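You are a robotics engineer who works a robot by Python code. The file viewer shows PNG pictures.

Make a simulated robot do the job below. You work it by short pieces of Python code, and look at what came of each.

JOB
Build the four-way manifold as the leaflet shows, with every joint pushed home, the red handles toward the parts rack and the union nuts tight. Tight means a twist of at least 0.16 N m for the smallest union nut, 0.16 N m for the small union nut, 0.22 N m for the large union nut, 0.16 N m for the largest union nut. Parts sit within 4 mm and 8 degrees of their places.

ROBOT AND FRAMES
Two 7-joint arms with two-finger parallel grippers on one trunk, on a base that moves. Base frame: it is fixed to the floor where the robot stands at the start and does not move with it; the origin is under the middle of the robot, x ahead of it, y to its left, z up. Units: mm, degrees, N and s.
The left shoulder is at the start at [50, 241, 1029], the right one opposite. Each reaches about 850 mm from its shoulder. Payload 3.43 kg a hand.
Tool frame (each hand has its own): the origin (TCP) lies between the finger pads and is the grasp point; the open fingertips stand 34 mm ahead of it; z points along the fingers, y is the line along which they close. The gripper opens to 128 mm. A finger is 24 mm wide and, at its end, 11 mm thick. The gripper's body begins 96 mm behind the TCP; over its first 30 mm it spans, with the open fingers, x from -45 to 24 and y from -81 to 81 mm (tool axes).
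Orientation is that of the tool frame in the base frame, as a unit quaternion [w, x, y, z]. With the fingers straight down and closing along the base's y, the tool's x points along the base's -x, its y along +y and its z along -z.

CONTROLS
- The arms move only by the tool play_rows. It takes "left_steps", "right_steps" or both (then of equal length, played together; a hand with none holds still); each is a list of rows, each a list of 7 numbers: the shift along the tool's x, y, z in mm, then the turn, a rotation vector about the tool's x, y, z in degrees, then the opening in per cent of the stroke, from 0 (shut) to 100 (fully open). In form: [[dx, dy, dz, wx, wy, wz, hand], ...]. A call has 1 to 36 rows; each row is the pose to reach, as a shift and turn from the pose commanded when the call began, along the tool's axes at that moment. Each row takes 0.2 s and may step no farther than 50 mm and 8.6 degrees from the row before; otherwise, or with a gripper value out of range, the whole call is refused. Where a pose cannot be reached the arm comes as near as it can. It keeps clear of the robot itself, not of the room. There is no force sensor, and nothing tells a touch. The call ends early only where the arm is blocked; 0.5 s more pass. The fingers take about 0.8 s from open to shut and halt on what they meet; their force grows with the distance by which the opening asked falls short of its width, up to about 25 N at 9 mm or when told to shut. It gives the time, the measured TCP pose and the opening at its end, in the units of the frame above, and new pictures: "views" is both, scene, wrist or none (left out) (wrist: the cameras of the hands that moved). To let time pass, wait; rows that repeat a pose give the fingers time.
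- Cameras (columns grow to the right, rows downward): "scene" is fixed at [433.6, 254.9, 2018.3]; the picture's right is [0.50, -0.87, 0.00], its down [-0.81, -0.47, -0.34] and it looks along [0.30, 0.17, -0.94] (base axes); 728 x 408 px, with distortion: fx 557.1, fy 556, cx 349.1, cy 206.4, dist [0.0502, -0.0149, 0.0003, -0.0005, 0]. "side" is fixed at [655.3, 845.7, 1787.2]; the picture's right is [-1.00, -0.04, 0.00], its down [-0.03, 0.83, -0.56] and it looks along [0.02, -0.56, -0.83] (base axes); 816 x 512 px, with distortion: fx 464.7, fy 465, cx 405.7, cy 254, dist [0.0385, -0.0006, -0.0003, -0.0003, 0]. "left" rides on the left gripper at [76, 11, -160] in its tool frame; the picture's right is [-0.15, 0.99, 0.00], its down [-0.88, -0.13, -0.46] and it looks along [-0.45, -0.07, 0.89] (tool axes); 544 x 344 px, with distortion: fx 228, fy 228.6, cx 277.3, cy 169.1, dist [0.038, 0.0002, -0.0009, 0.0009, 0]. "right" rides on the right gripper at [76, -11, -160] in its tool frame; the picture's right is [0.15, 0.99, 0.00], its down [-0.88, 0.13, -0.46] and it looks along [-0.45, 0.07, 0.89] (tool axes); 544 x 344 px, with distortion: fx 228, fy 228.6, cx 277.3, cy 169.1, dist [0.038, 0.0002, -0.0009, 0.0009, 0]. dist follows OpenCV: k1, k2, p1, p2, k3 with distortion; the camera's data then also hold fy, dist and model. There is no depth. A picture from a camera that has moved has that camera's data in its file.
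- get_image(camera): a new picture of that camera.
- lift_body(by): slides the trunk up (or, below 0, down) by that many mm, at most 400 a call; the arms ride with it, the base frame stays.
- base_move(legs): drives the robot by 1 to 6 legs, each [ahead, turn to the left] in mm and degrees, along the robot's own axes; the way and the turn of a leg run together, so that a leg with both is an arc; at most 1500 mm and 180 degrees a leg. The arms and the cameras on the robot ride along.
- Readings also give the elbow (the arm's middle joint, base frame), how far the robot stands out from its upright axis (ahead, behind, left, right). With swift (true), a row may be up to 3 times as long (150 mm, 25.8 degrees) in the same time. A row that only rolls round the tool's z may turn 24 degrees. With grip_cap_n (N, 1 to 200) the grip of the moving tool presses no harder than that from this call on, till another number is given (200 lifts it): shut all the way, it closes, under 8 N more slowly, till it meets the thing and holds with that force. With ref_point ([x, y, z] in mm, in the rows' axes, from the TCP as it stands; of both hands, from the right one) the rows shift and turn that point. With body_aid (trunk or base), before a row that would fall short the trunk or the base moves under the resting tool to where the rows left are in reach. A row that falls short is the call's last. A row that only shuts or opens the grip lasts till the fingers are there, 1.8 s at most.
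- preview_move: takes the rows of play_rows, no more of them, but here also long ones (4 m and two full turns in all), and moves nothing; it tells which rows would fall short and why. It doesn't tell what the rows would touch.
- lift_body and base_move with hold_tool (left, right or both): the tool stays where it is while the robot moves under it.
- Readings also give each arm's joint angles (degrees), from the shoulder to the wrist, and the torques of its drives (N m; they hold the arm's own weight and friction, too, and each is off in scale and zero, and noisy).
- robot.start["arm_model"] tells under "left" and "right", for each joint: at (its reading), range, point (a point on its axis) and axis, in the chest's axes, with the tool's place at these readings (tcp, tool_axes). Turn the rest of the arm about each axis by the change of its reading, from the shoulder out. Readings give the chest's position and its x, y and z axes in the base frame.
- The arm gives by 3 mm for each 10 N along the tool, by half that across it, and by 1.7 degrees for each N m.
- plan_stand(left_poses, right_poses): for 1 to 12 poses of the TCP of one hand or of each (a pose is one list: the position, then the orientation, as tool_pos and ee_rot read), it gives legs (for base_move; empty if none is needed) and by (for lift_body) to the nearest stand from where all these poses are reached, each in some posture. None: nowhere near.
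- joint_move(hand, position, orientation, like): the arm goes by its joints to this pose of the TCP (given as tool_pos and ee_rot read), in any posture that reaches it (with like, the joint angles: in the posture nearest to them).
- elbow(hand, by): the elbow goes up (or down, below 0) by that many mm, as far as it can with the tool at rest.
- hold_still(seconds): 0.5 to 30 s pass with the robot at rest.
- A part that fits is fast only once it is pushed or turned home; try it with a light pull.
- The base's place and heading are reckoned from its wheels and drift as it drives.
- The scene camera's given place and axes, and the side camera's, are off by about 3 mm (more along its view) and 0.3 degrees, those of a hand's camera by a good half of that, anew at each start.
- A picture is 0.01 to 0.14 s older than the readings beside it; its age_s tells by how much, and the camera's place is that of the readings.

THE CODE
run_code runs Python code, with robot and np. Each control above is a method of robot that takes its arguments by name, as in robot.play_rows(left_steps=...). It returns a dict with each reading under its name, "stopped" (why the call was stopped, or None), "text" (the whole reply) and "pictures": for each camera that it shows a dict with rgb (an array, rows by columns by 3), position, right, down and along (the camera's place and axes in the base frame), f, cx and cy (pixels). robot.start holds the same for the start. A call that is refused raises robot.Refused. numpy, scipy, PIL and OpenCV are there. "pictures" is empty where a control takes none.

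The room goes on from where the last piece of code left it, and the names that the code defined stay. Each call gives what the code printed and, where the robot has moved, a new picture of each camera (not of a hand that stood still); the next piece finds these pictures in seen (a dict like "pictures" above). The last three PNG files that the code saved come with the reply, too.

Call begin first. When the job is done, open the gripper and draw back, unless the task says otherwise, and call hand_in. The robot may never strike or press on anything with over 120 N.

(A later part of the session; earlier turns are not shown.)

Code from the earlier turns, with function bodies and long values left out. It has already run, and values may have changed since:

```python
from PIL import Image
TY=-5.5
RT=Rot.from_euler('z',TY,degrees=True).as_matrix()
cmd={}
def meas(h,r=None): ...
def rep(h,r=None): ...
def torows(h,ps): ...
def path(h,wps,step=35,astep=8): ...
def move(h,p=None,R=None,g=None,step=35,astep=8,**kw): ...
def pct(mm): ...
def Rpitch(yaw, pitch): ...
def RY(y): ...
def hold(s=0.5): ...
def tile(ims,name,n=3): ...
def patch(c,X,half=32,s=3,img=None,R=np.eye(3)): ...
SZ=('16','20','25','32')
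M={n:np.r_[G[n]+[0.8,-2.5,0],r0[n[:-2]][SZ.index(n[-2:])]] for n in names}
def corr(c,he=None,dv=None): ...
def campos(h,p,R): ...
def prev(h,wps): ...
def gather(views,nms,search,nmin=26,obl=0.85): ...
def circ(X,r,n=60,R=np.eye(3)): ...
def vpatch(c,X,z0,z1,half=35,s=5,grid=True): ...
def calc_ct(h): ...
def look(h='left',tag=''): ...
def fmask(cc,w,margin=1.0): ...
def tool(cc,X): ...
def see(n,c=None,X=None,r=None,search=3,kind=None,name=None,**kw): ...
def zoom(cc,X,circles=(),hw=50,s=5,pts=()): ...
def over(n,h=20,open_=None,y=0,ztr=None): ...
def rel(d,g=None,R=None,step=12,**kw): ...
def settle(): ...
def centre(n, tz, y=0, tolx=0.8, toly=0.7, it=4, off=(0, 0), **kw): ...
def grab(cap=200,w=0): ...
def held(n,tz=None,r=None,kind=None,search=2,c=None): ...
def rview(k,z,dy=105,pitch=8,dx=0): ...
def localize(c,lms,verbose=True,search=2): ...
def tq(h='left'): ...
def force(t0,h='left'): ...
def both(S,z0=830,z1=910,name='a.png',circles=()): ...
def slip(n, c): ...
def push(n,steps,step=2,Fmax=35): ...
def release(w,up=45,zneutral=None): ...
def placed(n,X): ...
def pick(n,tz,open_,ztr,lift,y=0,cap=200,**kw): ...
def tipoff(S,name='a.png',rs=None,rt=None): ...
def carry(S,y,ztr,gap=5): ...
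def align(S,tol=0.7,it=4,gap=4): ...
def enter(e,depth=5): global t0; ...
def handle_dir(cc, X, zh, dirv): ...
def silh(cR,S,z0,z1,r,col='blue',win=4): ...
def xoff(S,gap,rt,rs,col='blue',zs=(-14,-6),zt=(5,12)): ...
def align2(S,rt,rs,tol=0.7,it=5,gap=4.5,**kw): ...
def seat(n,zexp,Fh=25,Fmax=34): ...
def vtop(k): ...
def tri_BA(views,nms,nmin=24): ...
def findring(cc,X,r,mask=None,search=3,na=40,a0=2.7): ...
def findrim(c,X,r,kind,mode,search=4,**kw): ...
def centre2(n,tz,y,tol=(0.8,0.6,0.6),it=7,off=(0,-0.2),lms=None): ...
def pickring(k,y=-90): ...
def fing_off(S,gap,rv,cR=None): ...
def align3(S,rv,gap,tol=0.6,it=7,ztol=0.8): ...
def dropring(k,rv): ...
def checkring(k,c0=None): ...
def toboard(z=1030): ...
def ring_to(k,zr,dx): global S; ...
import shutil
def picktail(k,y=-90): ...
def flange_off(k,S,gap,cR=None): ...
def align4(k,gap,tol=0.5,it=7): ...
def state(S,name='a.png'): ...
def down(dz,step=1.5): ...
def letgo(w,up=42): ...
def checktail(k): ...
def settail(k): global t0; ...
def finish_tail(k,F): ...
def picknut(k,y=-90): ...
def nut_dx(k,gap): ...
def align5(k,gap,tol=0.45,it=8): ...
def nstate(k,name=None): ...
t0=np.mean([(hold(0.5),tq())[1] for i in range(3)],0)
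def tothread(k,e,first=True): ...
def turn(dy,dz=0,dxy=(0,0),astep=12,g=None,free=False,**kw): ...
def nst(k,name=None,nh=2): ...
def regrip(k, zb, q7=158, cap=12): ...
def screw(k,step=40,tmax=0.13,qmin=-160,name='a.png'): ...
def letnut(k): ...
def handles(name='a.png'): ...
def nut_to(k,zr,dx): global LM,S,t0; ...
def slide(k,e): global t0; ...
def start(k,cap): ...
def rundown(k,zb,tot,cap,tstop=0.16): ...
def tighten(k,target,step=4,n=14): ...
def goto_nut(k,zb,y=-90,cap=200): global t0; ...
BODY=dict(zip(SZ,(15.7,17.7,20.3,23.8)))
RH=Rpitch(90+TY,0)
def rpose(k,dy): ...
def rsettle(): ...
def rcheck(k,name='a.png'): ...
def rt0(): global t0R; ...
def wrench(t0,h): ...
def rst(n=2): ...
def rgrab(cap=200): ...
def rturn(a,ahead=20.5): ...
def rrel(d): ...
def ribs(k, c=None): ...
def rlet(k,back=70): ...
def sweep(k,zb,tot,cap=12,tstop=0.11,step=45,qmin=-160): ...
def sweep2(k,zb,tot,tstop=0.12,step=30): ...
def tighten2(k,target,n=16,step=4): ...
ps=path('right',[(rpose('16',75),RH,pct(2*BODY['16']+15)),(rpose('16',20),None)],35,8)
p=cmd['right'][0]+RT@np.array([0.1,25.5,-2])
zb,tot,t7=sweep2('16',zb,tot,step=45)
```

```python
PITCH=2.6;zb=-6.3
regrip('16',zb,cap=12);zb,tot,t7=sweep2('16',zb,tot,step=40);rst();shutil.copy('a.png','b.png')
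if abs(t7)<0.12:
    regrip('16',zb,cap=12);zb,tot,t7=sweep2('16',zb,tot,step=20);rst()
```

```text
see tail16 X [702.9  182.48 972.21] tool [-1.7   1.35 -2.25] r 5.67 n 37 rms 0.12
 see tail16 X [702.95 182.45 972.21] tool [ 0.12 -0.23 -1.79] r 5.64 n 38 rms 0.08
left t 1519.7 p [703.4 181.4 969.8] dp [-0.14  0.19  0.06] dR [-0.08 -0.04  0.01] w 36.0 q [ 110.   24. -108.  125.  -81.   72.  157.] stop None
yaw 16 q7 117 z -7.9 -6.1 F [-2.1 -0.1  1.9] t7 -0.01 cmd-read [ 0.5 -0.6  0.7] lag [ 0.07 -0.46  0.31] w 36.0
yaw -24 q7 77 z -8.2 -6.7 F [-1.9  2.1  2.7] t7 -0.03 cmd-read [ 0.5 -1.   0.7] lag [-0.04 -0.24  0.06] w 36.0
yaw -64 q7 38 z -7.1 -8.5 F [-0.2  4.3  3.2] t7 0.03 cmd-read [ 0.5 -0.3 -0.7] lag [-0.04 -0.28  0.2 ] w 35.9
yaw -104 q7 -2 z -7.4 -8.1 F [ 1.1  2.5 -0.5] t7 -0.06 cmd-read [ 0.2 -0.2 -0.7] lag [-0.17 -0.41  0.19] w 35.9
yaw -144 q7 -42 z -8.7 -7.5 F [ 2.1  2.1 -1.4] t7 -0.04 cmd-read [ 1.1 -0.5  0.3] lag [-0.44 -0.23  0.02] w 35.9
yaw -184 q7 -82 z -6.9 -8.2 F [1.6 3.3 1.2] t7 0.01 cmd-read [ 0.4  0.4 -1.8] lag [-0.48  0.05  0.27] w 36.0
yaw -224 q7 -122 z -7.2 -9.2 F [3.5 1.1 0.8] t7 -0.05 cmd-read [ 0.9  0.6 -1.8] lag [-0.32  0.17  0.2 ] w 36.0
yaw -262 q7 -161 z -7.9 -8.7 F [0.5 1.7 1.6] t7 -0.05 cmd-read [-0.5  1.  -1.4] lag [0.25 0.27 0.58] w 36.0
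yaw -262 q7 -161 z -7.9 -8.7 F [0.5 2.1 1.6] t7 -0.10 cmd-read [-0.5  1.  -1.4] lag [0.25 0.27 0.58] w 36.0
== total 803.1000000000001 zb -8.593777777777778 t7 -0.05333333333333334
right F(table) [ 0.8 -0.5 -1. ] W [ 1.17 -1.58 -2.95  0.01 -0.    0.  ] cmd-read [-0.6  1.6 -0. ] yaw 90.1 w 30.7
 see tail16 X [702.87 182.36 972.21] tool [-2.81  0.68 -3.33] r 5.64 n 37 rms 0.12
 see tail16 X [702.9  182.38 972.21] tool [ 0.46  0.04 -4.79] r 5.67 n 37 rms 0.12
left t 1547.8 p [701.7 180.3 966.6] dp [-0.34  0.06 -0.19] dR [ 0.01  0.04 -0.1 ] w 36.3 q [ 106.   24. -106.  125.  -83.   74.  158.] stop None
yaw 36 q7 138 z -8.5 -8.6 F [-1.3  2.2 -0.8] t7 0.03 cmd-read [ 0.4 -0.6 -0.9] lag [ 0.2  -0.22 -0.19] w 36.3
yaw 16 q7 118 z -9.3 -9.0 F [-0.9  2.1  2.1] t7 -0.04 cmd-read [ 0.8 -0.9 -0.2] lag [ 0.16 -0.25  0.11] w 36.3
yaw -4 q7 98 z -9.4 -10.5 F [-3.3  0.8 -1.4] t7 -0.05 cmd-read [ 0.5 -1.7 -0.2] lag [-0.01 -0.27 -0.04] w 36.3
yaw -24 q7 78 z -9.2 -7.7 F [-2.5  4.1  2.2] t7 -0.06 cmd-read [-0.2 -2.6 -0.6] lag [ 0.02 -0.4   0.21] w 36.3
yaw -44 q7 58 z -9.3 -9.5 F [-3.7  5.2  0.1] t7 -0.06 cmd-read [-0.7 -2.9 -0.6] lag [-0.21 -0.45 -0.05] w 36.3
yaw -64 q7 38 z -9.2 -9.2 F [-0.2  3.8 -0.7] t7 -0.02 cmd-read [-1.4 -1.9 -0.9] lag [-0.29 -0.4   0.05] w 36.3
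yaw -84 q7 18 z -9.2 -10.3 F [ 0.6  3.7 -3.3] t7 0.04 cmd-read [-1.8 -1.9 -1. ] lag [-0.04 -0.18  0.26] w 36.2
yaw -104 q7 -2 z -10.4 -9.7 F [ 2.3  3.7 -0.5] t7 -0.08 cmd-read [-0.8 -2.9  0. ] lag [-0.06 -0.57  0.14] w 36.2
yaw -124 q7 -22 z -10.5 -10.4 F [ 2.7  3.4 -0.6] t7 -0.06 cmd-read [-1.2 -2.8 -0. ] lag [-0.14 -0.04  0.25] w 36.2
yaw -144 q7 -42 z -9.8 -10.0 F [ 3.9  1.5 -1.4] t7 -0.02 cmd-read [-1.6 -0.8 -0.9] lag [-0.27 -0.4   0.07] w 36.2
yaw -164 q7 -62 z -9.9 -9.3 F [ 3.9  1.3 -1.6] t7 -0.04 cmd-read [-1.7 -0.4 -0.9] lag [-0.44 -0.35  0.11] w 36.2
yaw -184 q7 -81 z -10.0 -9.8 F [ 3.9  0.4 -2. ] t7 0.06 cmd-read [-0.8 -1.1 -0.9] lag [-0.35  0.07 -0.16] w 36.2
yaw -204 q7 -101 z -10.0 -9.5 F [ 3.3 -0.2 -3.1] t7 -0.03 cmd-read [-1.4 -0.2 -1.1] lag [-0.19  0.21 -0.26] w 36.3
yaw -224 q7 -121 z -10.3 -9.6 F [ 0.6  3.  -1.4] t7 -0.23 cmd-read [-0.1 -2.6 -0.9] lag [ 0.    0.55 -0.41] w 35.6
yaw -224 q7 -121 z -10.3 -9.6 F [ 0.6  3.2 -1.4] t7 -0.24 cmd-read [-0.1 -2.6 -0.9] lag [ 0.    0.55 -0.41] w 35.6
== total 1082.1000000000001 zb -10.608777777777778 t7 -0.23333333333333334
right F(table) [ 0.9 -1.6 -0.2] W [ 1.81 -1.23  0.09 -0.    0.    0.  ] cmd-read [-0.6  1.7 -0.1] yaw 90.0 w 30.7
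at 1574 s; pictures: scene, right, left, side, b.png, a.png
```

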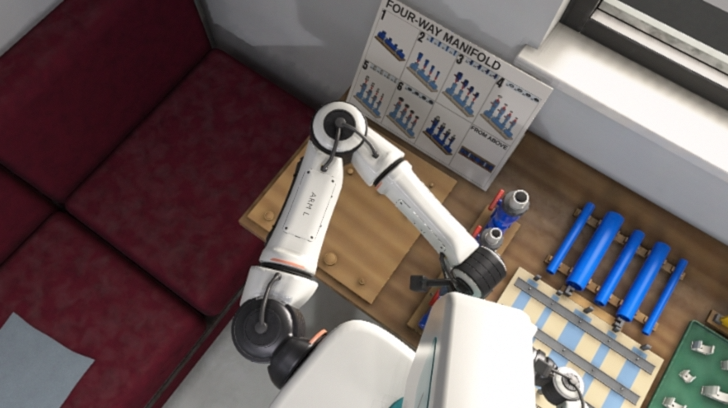

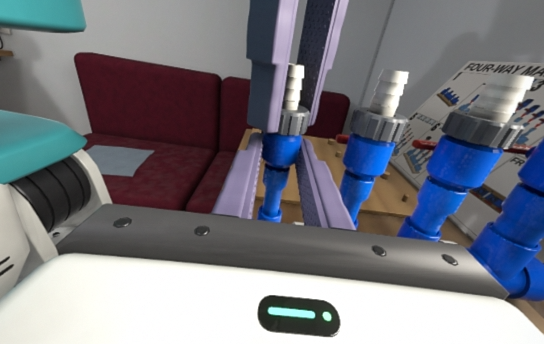

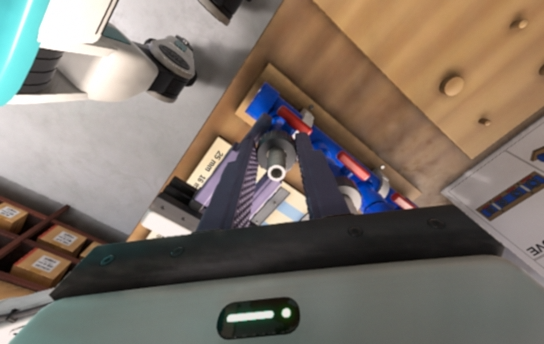

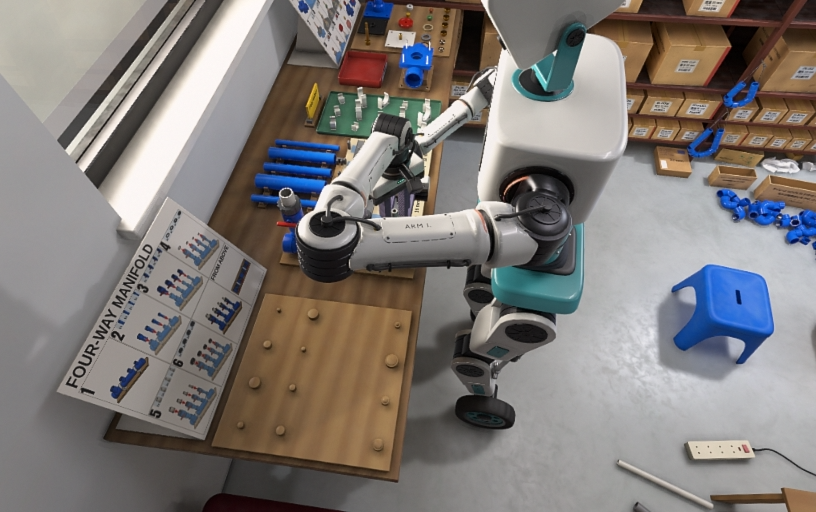

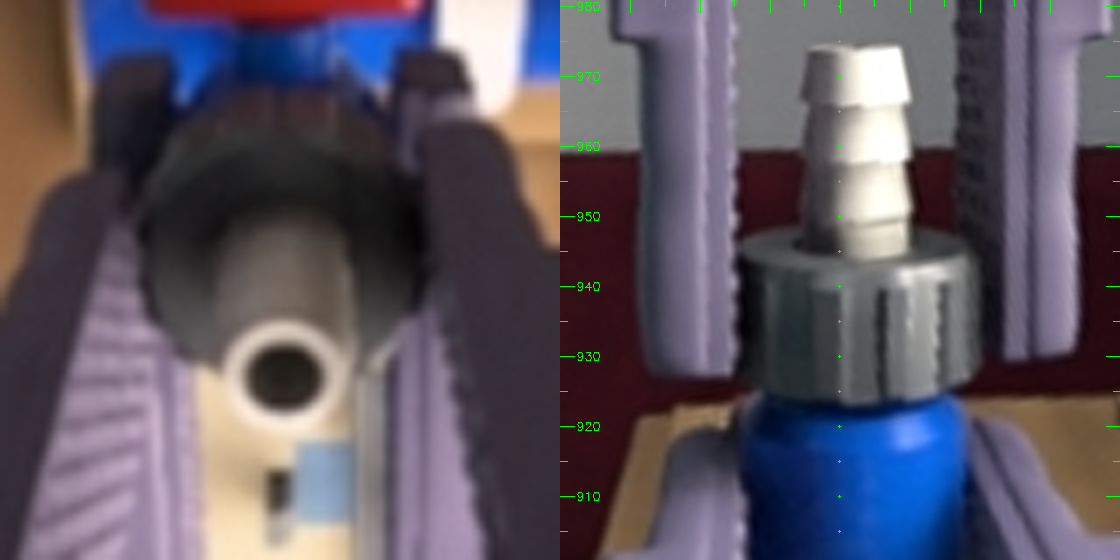

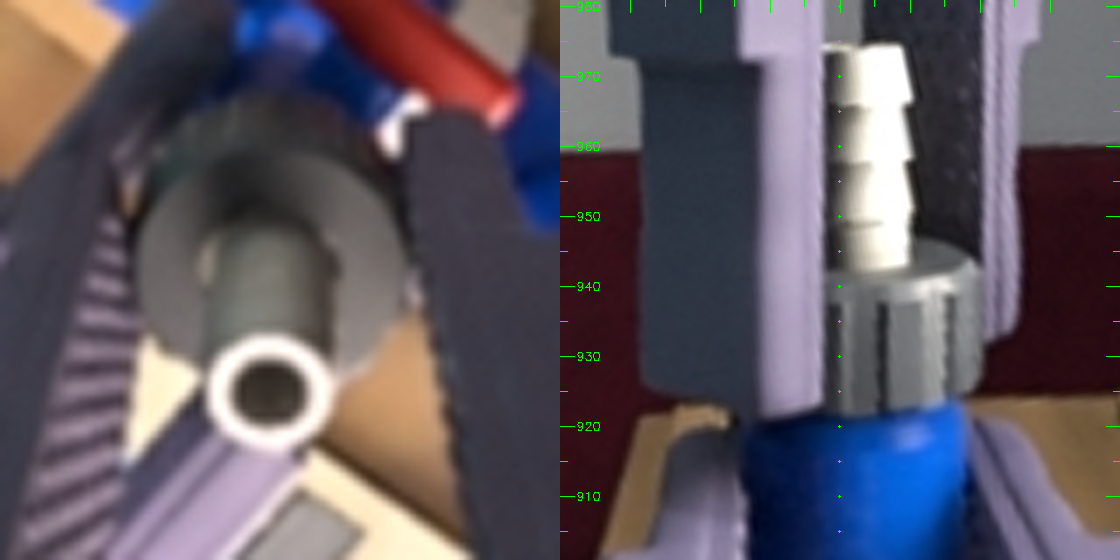

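```python
grab(200);nst('16');h=tighten2('16',0.28,step=3,n=10);rst();print(np.round(h,2))
```

```text
left t 1574.6 p [702.1 182.7 965.7] dp [0.06 2.46 0.93] dR [0.47 0.21 0.2 ] w 35.1 q [  97.   26. -100.  124.  -88.   81. -121.] stop None
yaw -224 q7 -121 z -10.3 -9.6 F [ 0.6  2.9 -1.4] t7 -0.26 cmd-read [-0.1 -2.5 -0.9] lag [-0.04  0.44 -0.15] w 35.1
yaw -227 q7 -123 z -10.3 -9.3 F [ 2.4  3.9 -1.2] t7 -0.37 cmd-read [ 0.2 -2.5 -0.9] lag [-0.29  0.44 -0.64] w 35.1
right F(table) [-0.4 -2.6  0.1] W [-0.47 -1.42  1.98 -0.01  0.    0.  ] cmd-read [-0.5  1.8 -0.1] yaw 89.9 w 30.7
[0.37]
at 1579 s; pictures: scene, right, side, b.png
```

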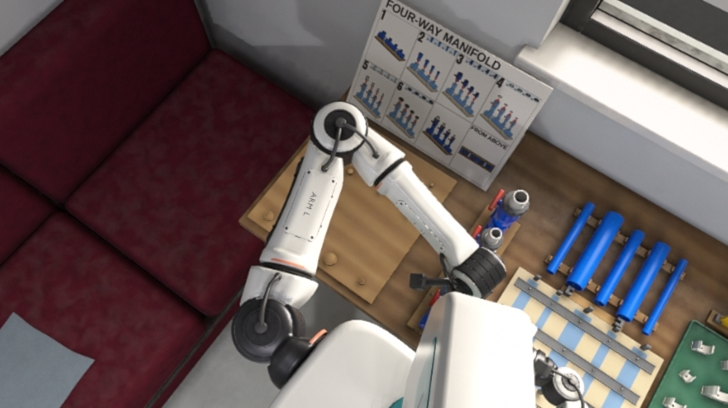

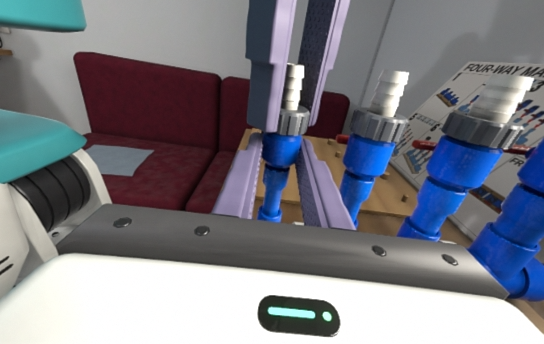

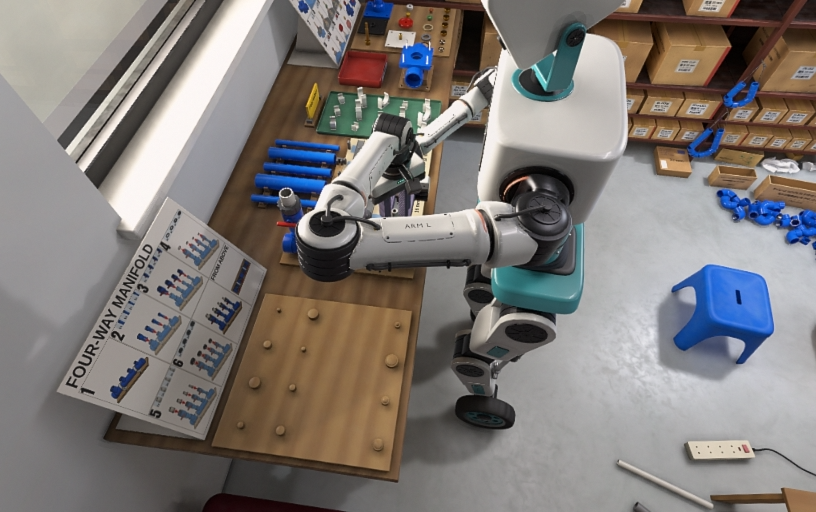

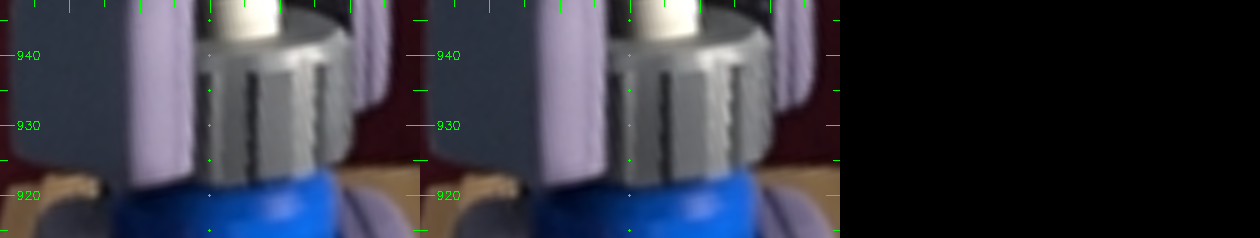

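```python
regrip('16',-10.0,q7=10,cap=12)
t0=t0.copy();F,t7=nst('16');ims=[ribs('16')]
for i in range(3):
    turn(-2,astep=1);F,t7=nst('16',nh=3);ims.append(ribs('16'))
    if -t7>0.22: break
tile(ims,'b.png',3)
```

```text
see tail16 X [702.99 182.42 972.21] tool [ 2.01 -1.99 -5.87] r 5.62 n 38 rms 0.11
 see tail16 X [702.96 182.43 972.21] tool [-0.12  0.67 -5.78] r 5.67 n 37 rms 0.07
 see tail16 X [702.96 182.45 972.21] tool [-0.43 -0.35 -4.78] r 5.66 n 37 rms 0.09
left t 1588.1 p [702.7 181.2 966.9] dp [-0.47 -0.14  0.23] dR [-0.17  0.15 -0.1 ] w 36.3 q [ 100.   26. -102.  124.  -87.   78.    9.] stop None
yaw -93 q7 9 z -10.5 -10.5 F [-1.3 -1.8 -2.1] t7 -0.00 cmd-read [ 0.5  0.1 -0.2] lag [-0.13  0.19  0.1 ] w 36.3
yaw -95 q7 8 z -10.6 -8.5 F [-2.4  0.6  0.8] t7 -0.14 cmd-read [ 0.5  0.1 -0.1] lag [ 0.02  0.02 -0.36] w 36.2
yaw -97 q7 6 z -10.6 -9.4 F [-1.4 -1.1 -2.1] t7 -0.15 cmd-read [ 0.3 -0.2 -0.1] lag [-0.14  0.03 -0.57] w 36.0
yaw -99 q7 4 z -10.4 -10.0 F [ 0.9 -1.1 -5.1] t7 -0.08 cmd-read [ 0.5 -0.4 -0.3] lag [-0.16 -0.12 -0.28] w 36.2
at 1596 s; pictures: scene, right, left, side, b.png
```

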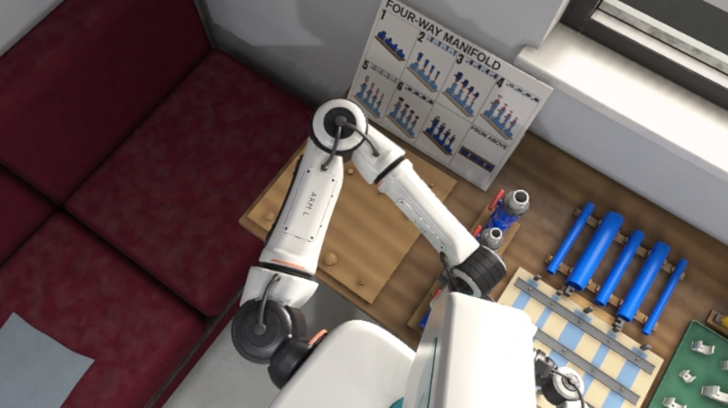

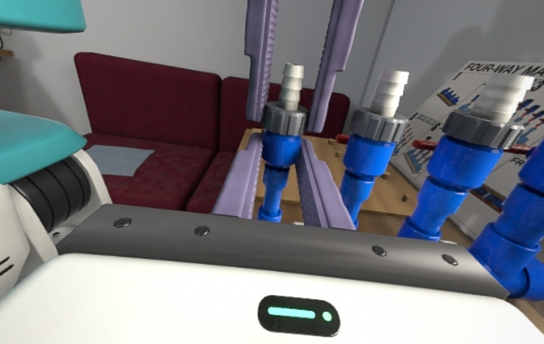

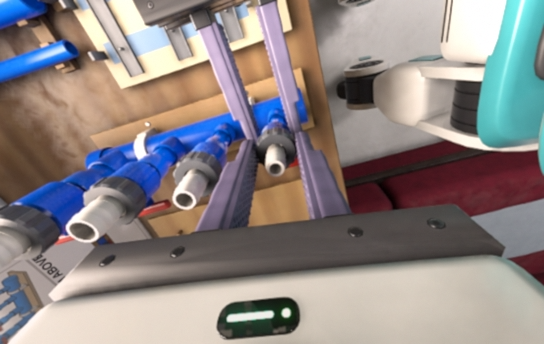

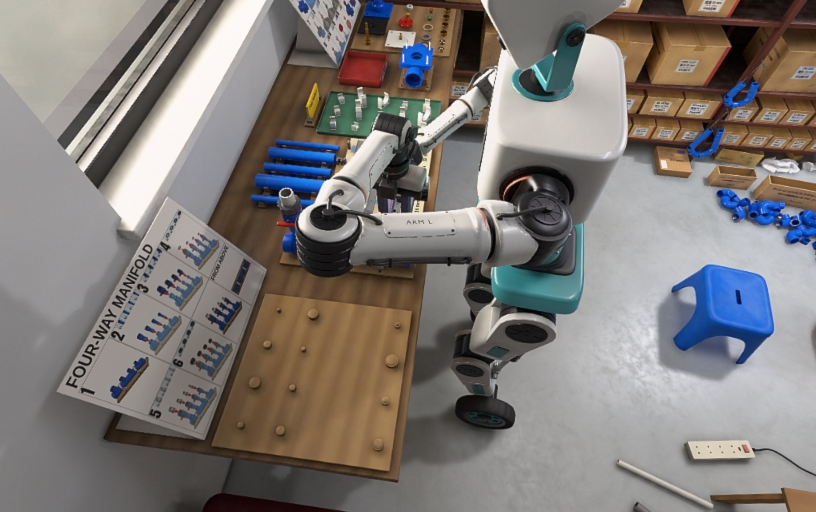

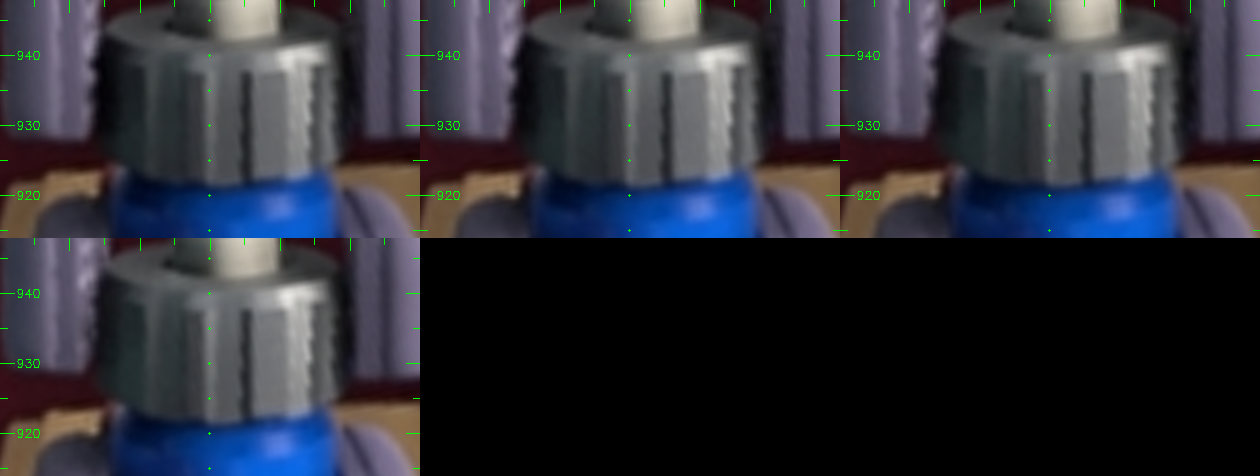

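```python
grab(200);F,t7=nst('16');ims=[ribs('16')]
for i in range(5):
    turn(-1.5,astep=1);F,t7=nst('16',nh=3);ims.append(ribs('16'))
    if -t7>0.25: break
tile(ims,'b.png',3)
```

```text
left t 1596.5 p [702.9 181.9 967. ] dp [-0.27  0.56  0.33] dR [-0.25  0.09  0.2 ] w 35.7 q [ 100.   26. -102.  125.  -87.   79.    4.] stop None
yaw -99 q7 4 z -10.4 -9.9 F [-1.5 -2.1 -5.6] t7 -0.02 cmd-read [ 0.3 -0.6 -0.3] lag [-0.03  0.27 -0.2 ] w 35.7
yaw -100 q7 2 z -10.3 -10.5 F [ 1.1 -0.9 -5.6] t7 -0.09 cmd-read [ 0.4 -0.7 -0.4] lag [-0.14  0.04 -0.31] w 35.1
yaw -102 q7 0 z -10.3 -9.9 F [-0.8  1.2 -2.3] t7 -0.08 cmd-read [ 0.3  0.  -0.4] lag [-0.3   0.06 -0.25] w 35.1
yaw -103 q7 -1 z -10.4 -9.7 F [1.1 1.1 1.5] t7 -0.31 cmd-read [ 0.6 -0.2 -0.3] lag [-0.18  0.29 -0.44] w 35.1
at 1604 s; pictures: scene, right, left, side, b.png
```

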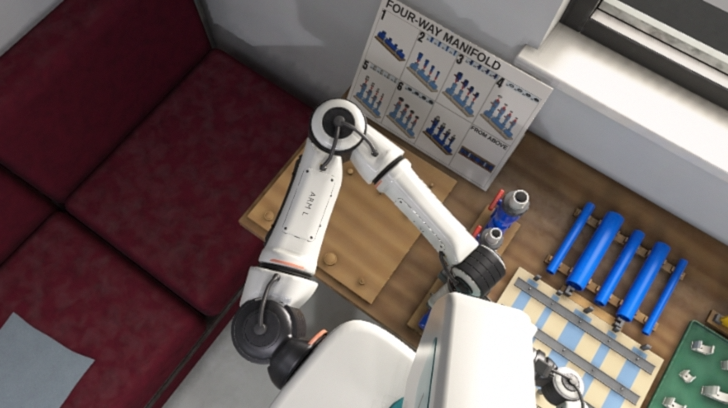

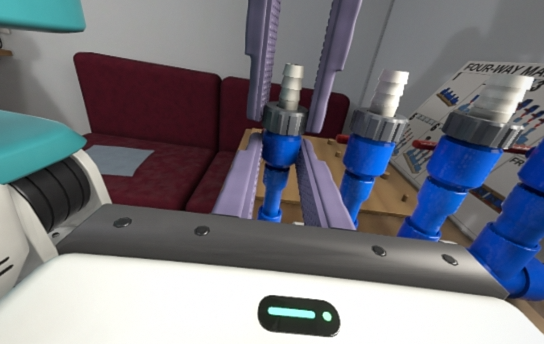

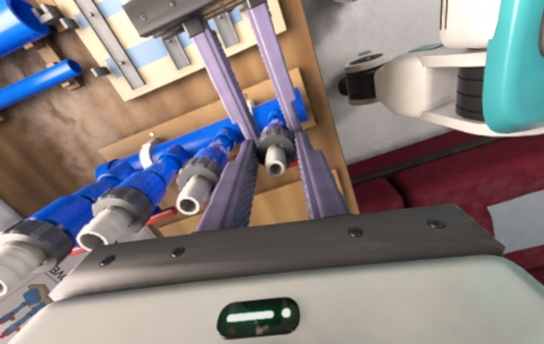

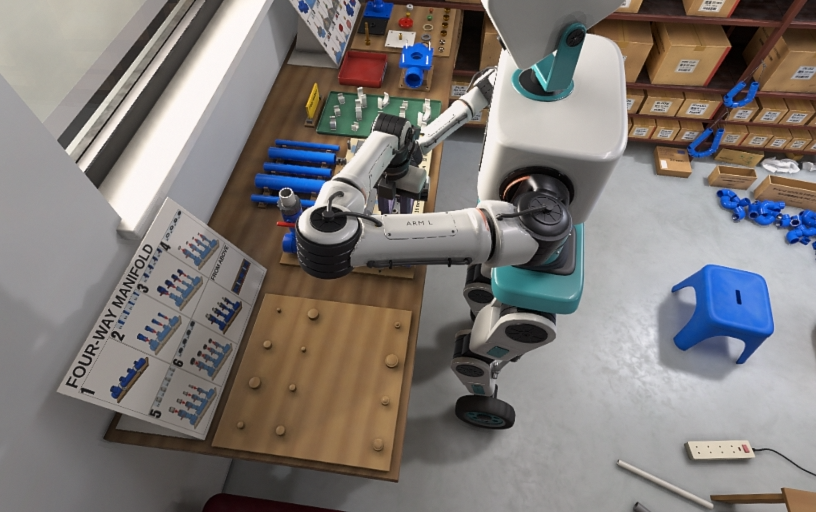

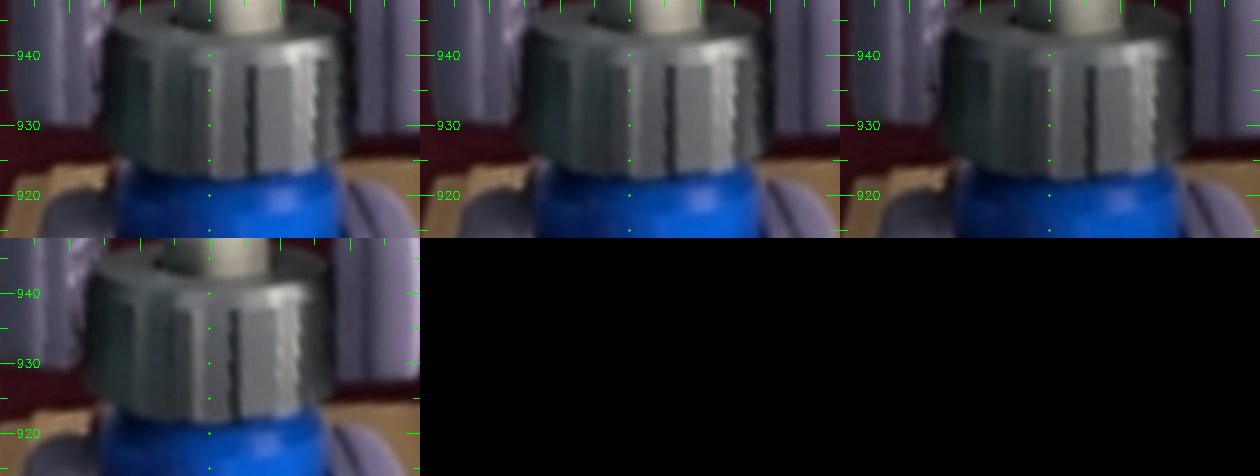

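```python
letnut('16');handles();rst()
rlet('16');handles();cc,cR=rcheck('16')
```

```text
16 handle (np.float64(89.4), np.float64(39.2), array([ 1.2, 28.6]))
20 handle (np.float64(91.4), np.float64(41.2), array([ 0.8, 30.1]))
right F(table) [-0.1 -1.1  0.6] W [ 0.06 -0.74  1.13 -0.    0.    0.  ] cmd-read [-0.6  1.5 -0.1] yaw 90.0 w 30.7
16 handle (np.float64(89.8), np.float64(38.9), array([ 0.8, 28.6]))
20 handle (np.float64(91.4), np.float64(41.3), array([ 0.8, 30.1]))
at 1615 s; pictures: scene, right, left, side, a.png
```

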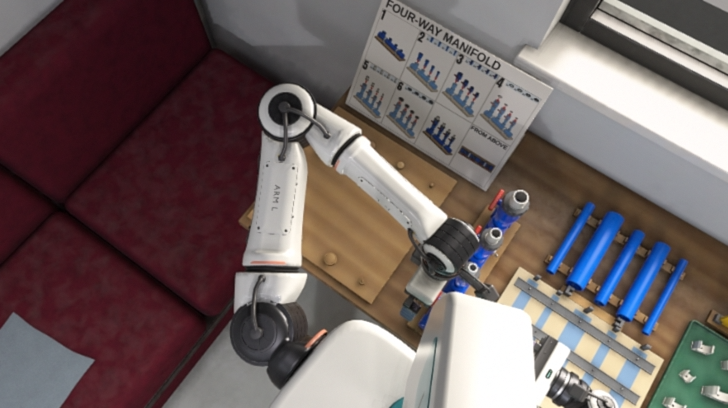

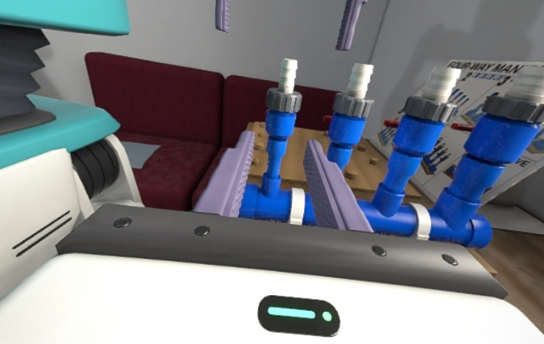

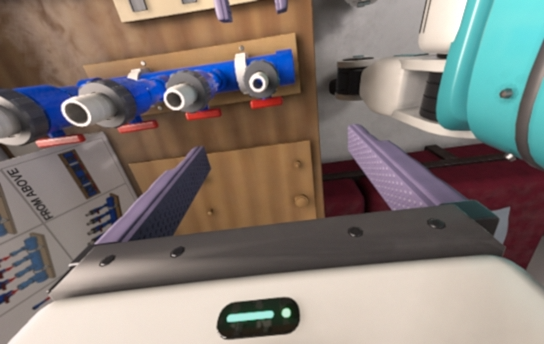

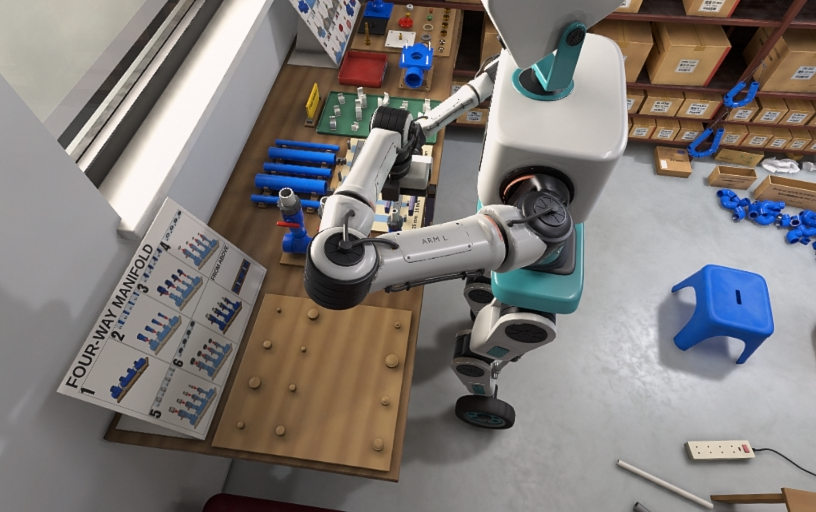

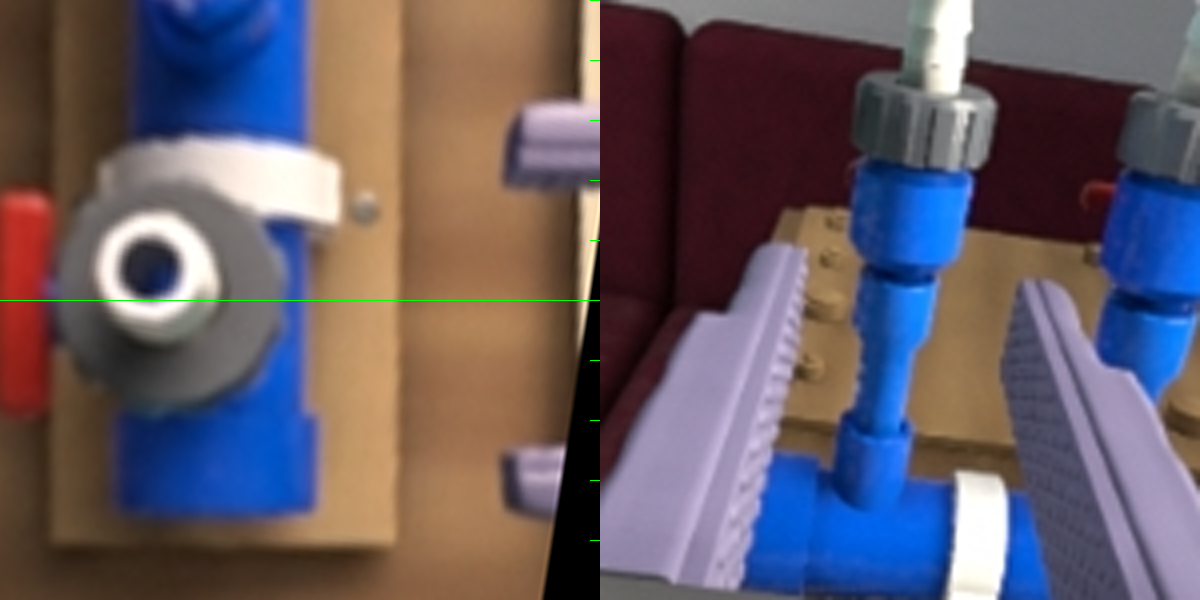

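```python
for k in SZ: print(k,'socket',M['s'+k].round(1),'tail',M['tail'+k].round(1),'off',(RT.T@(M['tail'+k][:3]-M['s'+k][:3])).round(1))
move('right',g=100,quiet=True)
ims=[]
for k in SZ:
    rview(k,880,dy=130,pitch=0,dx=10 if k=='16' else 0);rsettle()
    X=M['s'+k][:3];cR=corr(look('right'));ims.append(vpatch(cR,X,800,1010,35,5))
Image.fromarray(np.hstack([i[:1050,:350] for i in ims])).save('a.png')
```

```text
16 socket [704.6 182.8 841.3  10.2] tail [702.9 182.7 972.2   5.7] off [ -1.6  -0.3 130.9]
20 socket [779.1 175.5 843.5  12.1] tail [777.4 176.4 979.    7.6] off [ -1.7   0.8 135.6]
25 socket [858.3 167.7 845.8  14.6] tail [859.  167.8 987.   10.1] off [  0.7   0.2 141.2]
32 socket [948.1 158.8 849.1  18.2] tail [948.  158.  997.7  13.6] off [  0.   -0.8 148.6]
right t 1617.3 p [703.7  53.1 879. ] dp [ 1.59  0.65 -1.  ] dR [-0.07 -0.17  0.06] w 127.7 q [  17.   46.  -53.   90.  -33.   60. -115.] stop None
right t 1618.6 p [765.4  47.7 882.8] dp [-1.21  1.64  2.8 ] dR [-0.12 -0.11  0.11] w 127.7 q [  26.   38.  -53.   78.  -34.   66. -111.] stop None
right t 1620.1 p [847.3  37.9 879.2] dp [ 1.43 -0.39 -0.8 ] dR [-0.01 -0.11  0.46] w 127.7 q [  39.   26.  -54.   52.  -36.   77. -112.] stop None
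NOTE ['right hand out of reach, approached as far as the arm can: row 3 (row 3: the arm is stretched; short by 29.0 mm and 0.0 degrees)']
STOPPED/OFF clock: 1621.7
left_tool_pos: [698.7, 236.7, 1028.3]
left_ee_rot: [0.003, -0.674, 0.739, -0.002]
left_grip_width: 127.9
left_joint angles: [107.1, 38.1, -96.5, 132.3, -77.7, 84.1, 7.7]
left_joint torques: [13.09, -0.08, 3.77, -0.66, 0.05, -0.05, 0.01]
left_elbow: [748.5, 532.5, 1289.7]
right_tool_pos: [904.4, 31.5, 880.3]
right_ee_rot: [-0.474, 0.523, 0.476, 0.524]
right_grip_width: 127.7
right_joint angles: [54.1, 7.6, -54.6, 9.1, -37.5, 94.2, -120.9]
right_joint torques: [20.97, -0.04, 1.3, 2.83, 1.26, 0.53, 0.13]
right_elbow: [638.1, -141.6, 1044.5]
right hand out of reach, approached as far as the arm can: row 3 (row 3: the arm is stretched; short by 29.0 mm and 0.0 degrees)
right joints allow a turn about the tool's z of: [290.0, -50.0]
trunk travel left (down, up): [-386.0, 15.0]
robot x, y, heading: [379.6, 179.8, -10.1]
stands out: [629.0, 280.0, 477.0, 340.0]
chest position: [381.7, 175.0, 1215.5]
chest axes: [[0.9843, -0.1764, 0.0001], [0.1764, 0.9843, 0.0004], [-0.0002, -0.0003, 1.0]]
right t 1621.7 p [904.4  31.5 880.3] dp [-31.23   2.12   0.3 ] dR [-0.07 -0.17 -0.06] w 127.7 q [  54.    8.  -55.    9.  -38.   94. -121.] stop None
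Traceback (most recent call last):
  File "code130", line 5, in <module>
    rview(k,880,dy=130,pitch=0,dx=10 if k=='16' else 0);rsettle()
    ~~~~~^^^^^^^^^^^^^^^^^^^^^^^^^^^^^^^^^^^^^^^^^^^^^^
  File "code28", line 10, in rview
    X=M['s'+k][:3];p=np.r_[X[:2],z]+RT@np.array([dx,-dy,0]);move('right',p,Rpitch(90+TY,pitch))
                                                            ~~~~^^^^^^^^^^^^^^^^^^^^^^^^^^^^^^^
  File "code9", line 50, in move
    def move(h,p=None,R=None,g=None,step=35,astep=8,**kw): return play(h,path(h,[(p,R,g)],step,astep),**kw)
                                                                  ~~~~^^^^^^^^^^^^^^^^^^^^^^^^^^^^^^^^^^^^^
  File "code18", line 17, in play
    print('STOPPED/OFF',r['text']);rep(h);cmd[h]=meas(h);raise RuntimeError('stopped')
                                                         ^^^^^^^^^^^^^^^^^^^^^^^^^^^^^
RuntimeError: stopped
at 1622 s; pictures: scene, right, side
```

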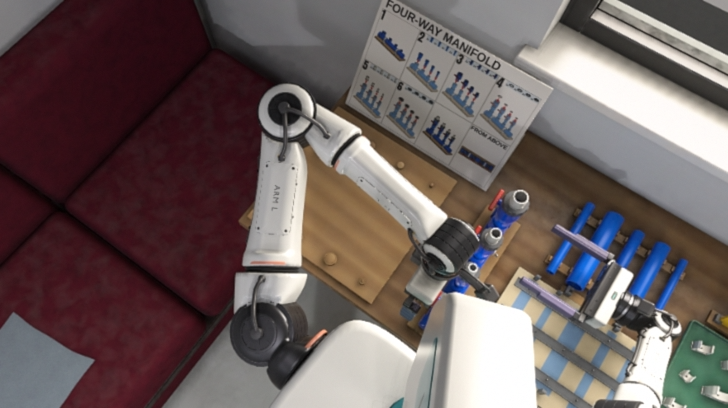

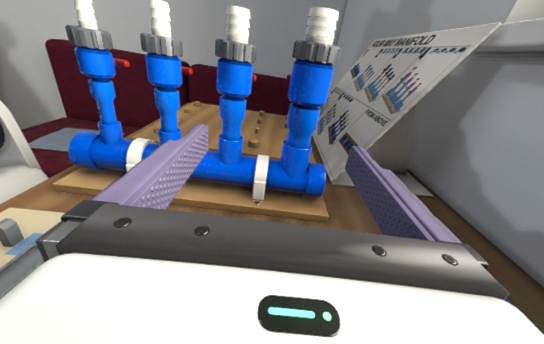

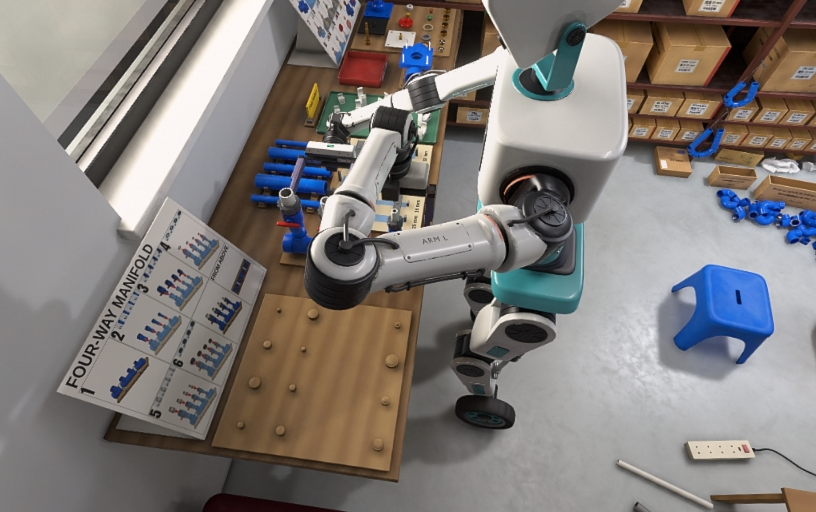

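```python
X=M['s32'][:3];cR=corr(look('right'));ims.append(vpatch(cR,X,800,1010,35,5))
Image.fromarray(np.hstack([i[:1050,:350] for i in ims])).save('a.png')
move('right',np.r_[M['s25'][:2],940]+RT@np.array([-30,-150,0]),Rpitch(90+TY,12))
```

```text
right t 1623.5 p [813.9  20.8 940.4] dp [-0.2  -0.45  0.4 ] dR [ 0.33 -0.08 -0.08] w 127.7 q [ 41.  44. -58.  84. -40.  62. -94.] stop None
at 1624 s; pictures: scene, right, side, a.png
```

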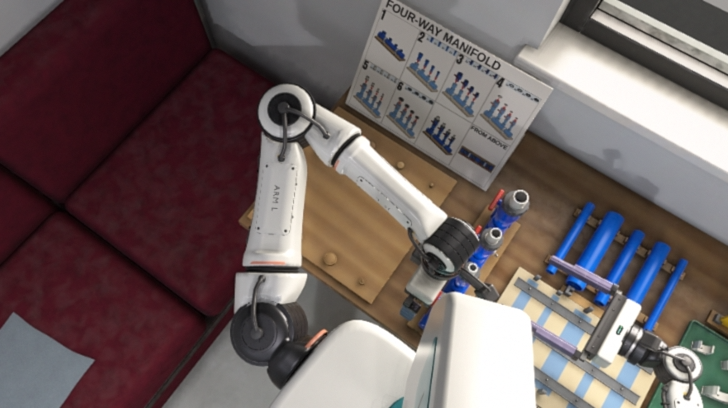

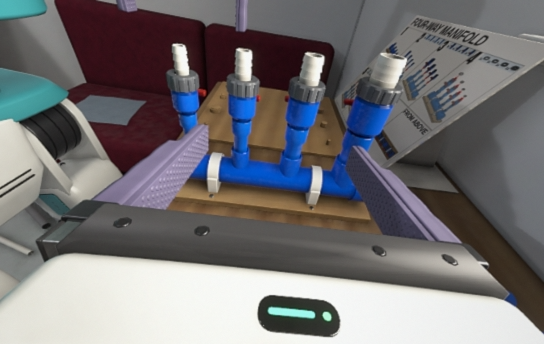

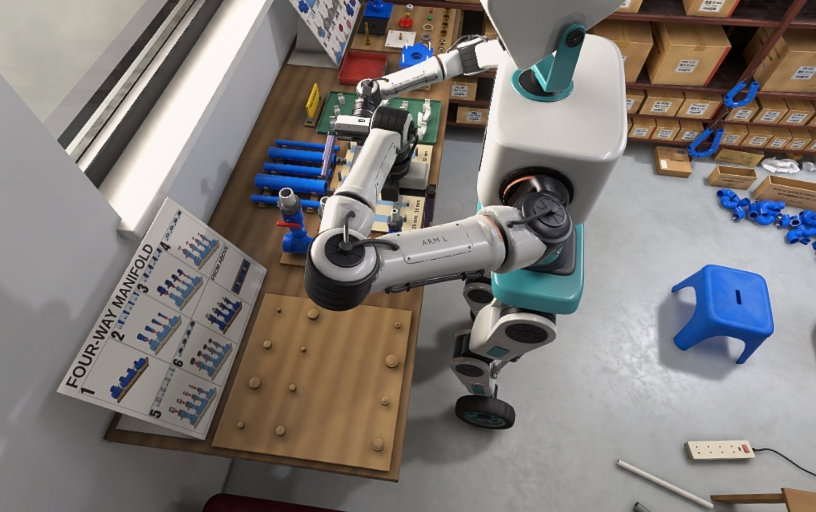

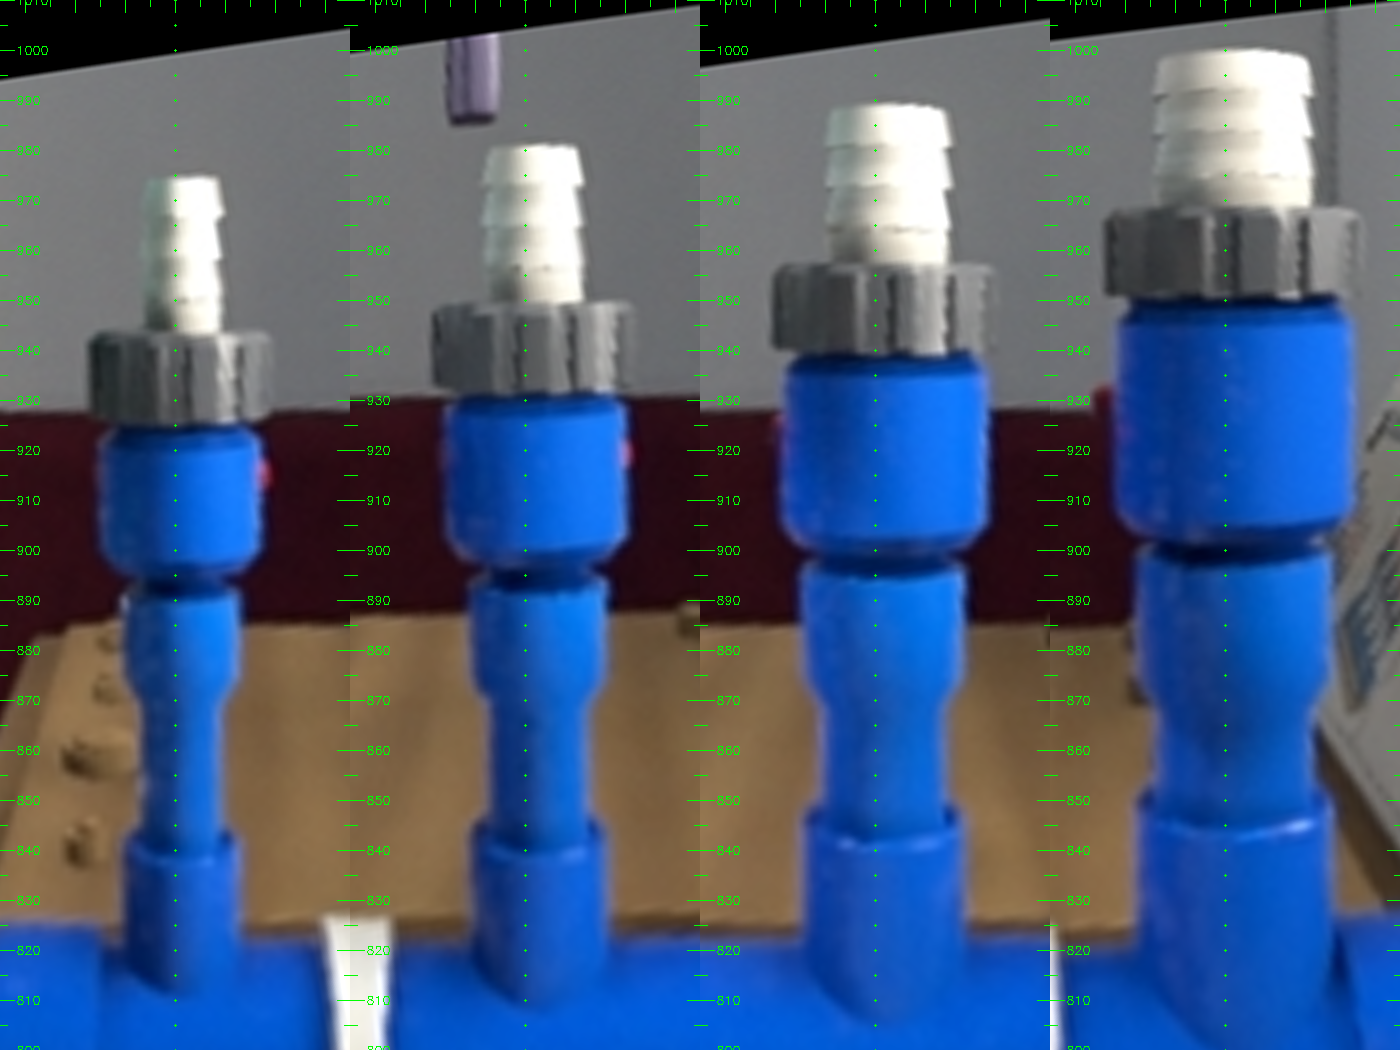

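```python
ims=[]
for k in SZ:
    move('left',np.r_[M['val'+k][:2]+[5,55],1060],RY(-90),100,quiet=True);settle();hold(0.5)
    c=look();c['dv']=np.zeros(6);cc=corr(c);o=see('tail'+k,c)
    V=M['val'+k][:3];h=handle_dir(cc,V,V[2]-dict(zip(SZ,(29,31,34,37)))[k],RT[:,1])
    print(k,'top off socket',(RT.T@(o['X']-M['s'+k][:3]))[:2].round(1),'handle %.1f'%h[0])
    ims.append(patch(cc,V+[0,0,-10],55,4,R=RT)[0][:440,:440])
tile(ims,'a.png',2)
```

```text
see tail16 X [703.98 179.5  972.21] tool [57.5   0.91 89.32] r 5.74 n 39 rms 0.15
16 top off socket [-0.3 -3.4] handle 89.9
 see tail20 X [778.04 175.46 979.04] tool [57.76  1.33 79.59] r 7.71 n 38 rms 0.10
20 top off socket [-1.  -0.1] handle 88.4
 see tail25 X [858.79 167.06 987.01] tool [55.3  -0.87 73.13] r 10.22 n 40 rms 0.16
25 top off socket [ 0.5 -0.6] handle 91.3
 see tail32 X [947.76 157.6  997.74] tool [56.77  3.04 63.5 ] r 13.71 n 40 rms 0.15
32 top off socket [-0.2 -1.2] handle 90.4
at 1632 s; pictures: scene, left, side, a.png
```

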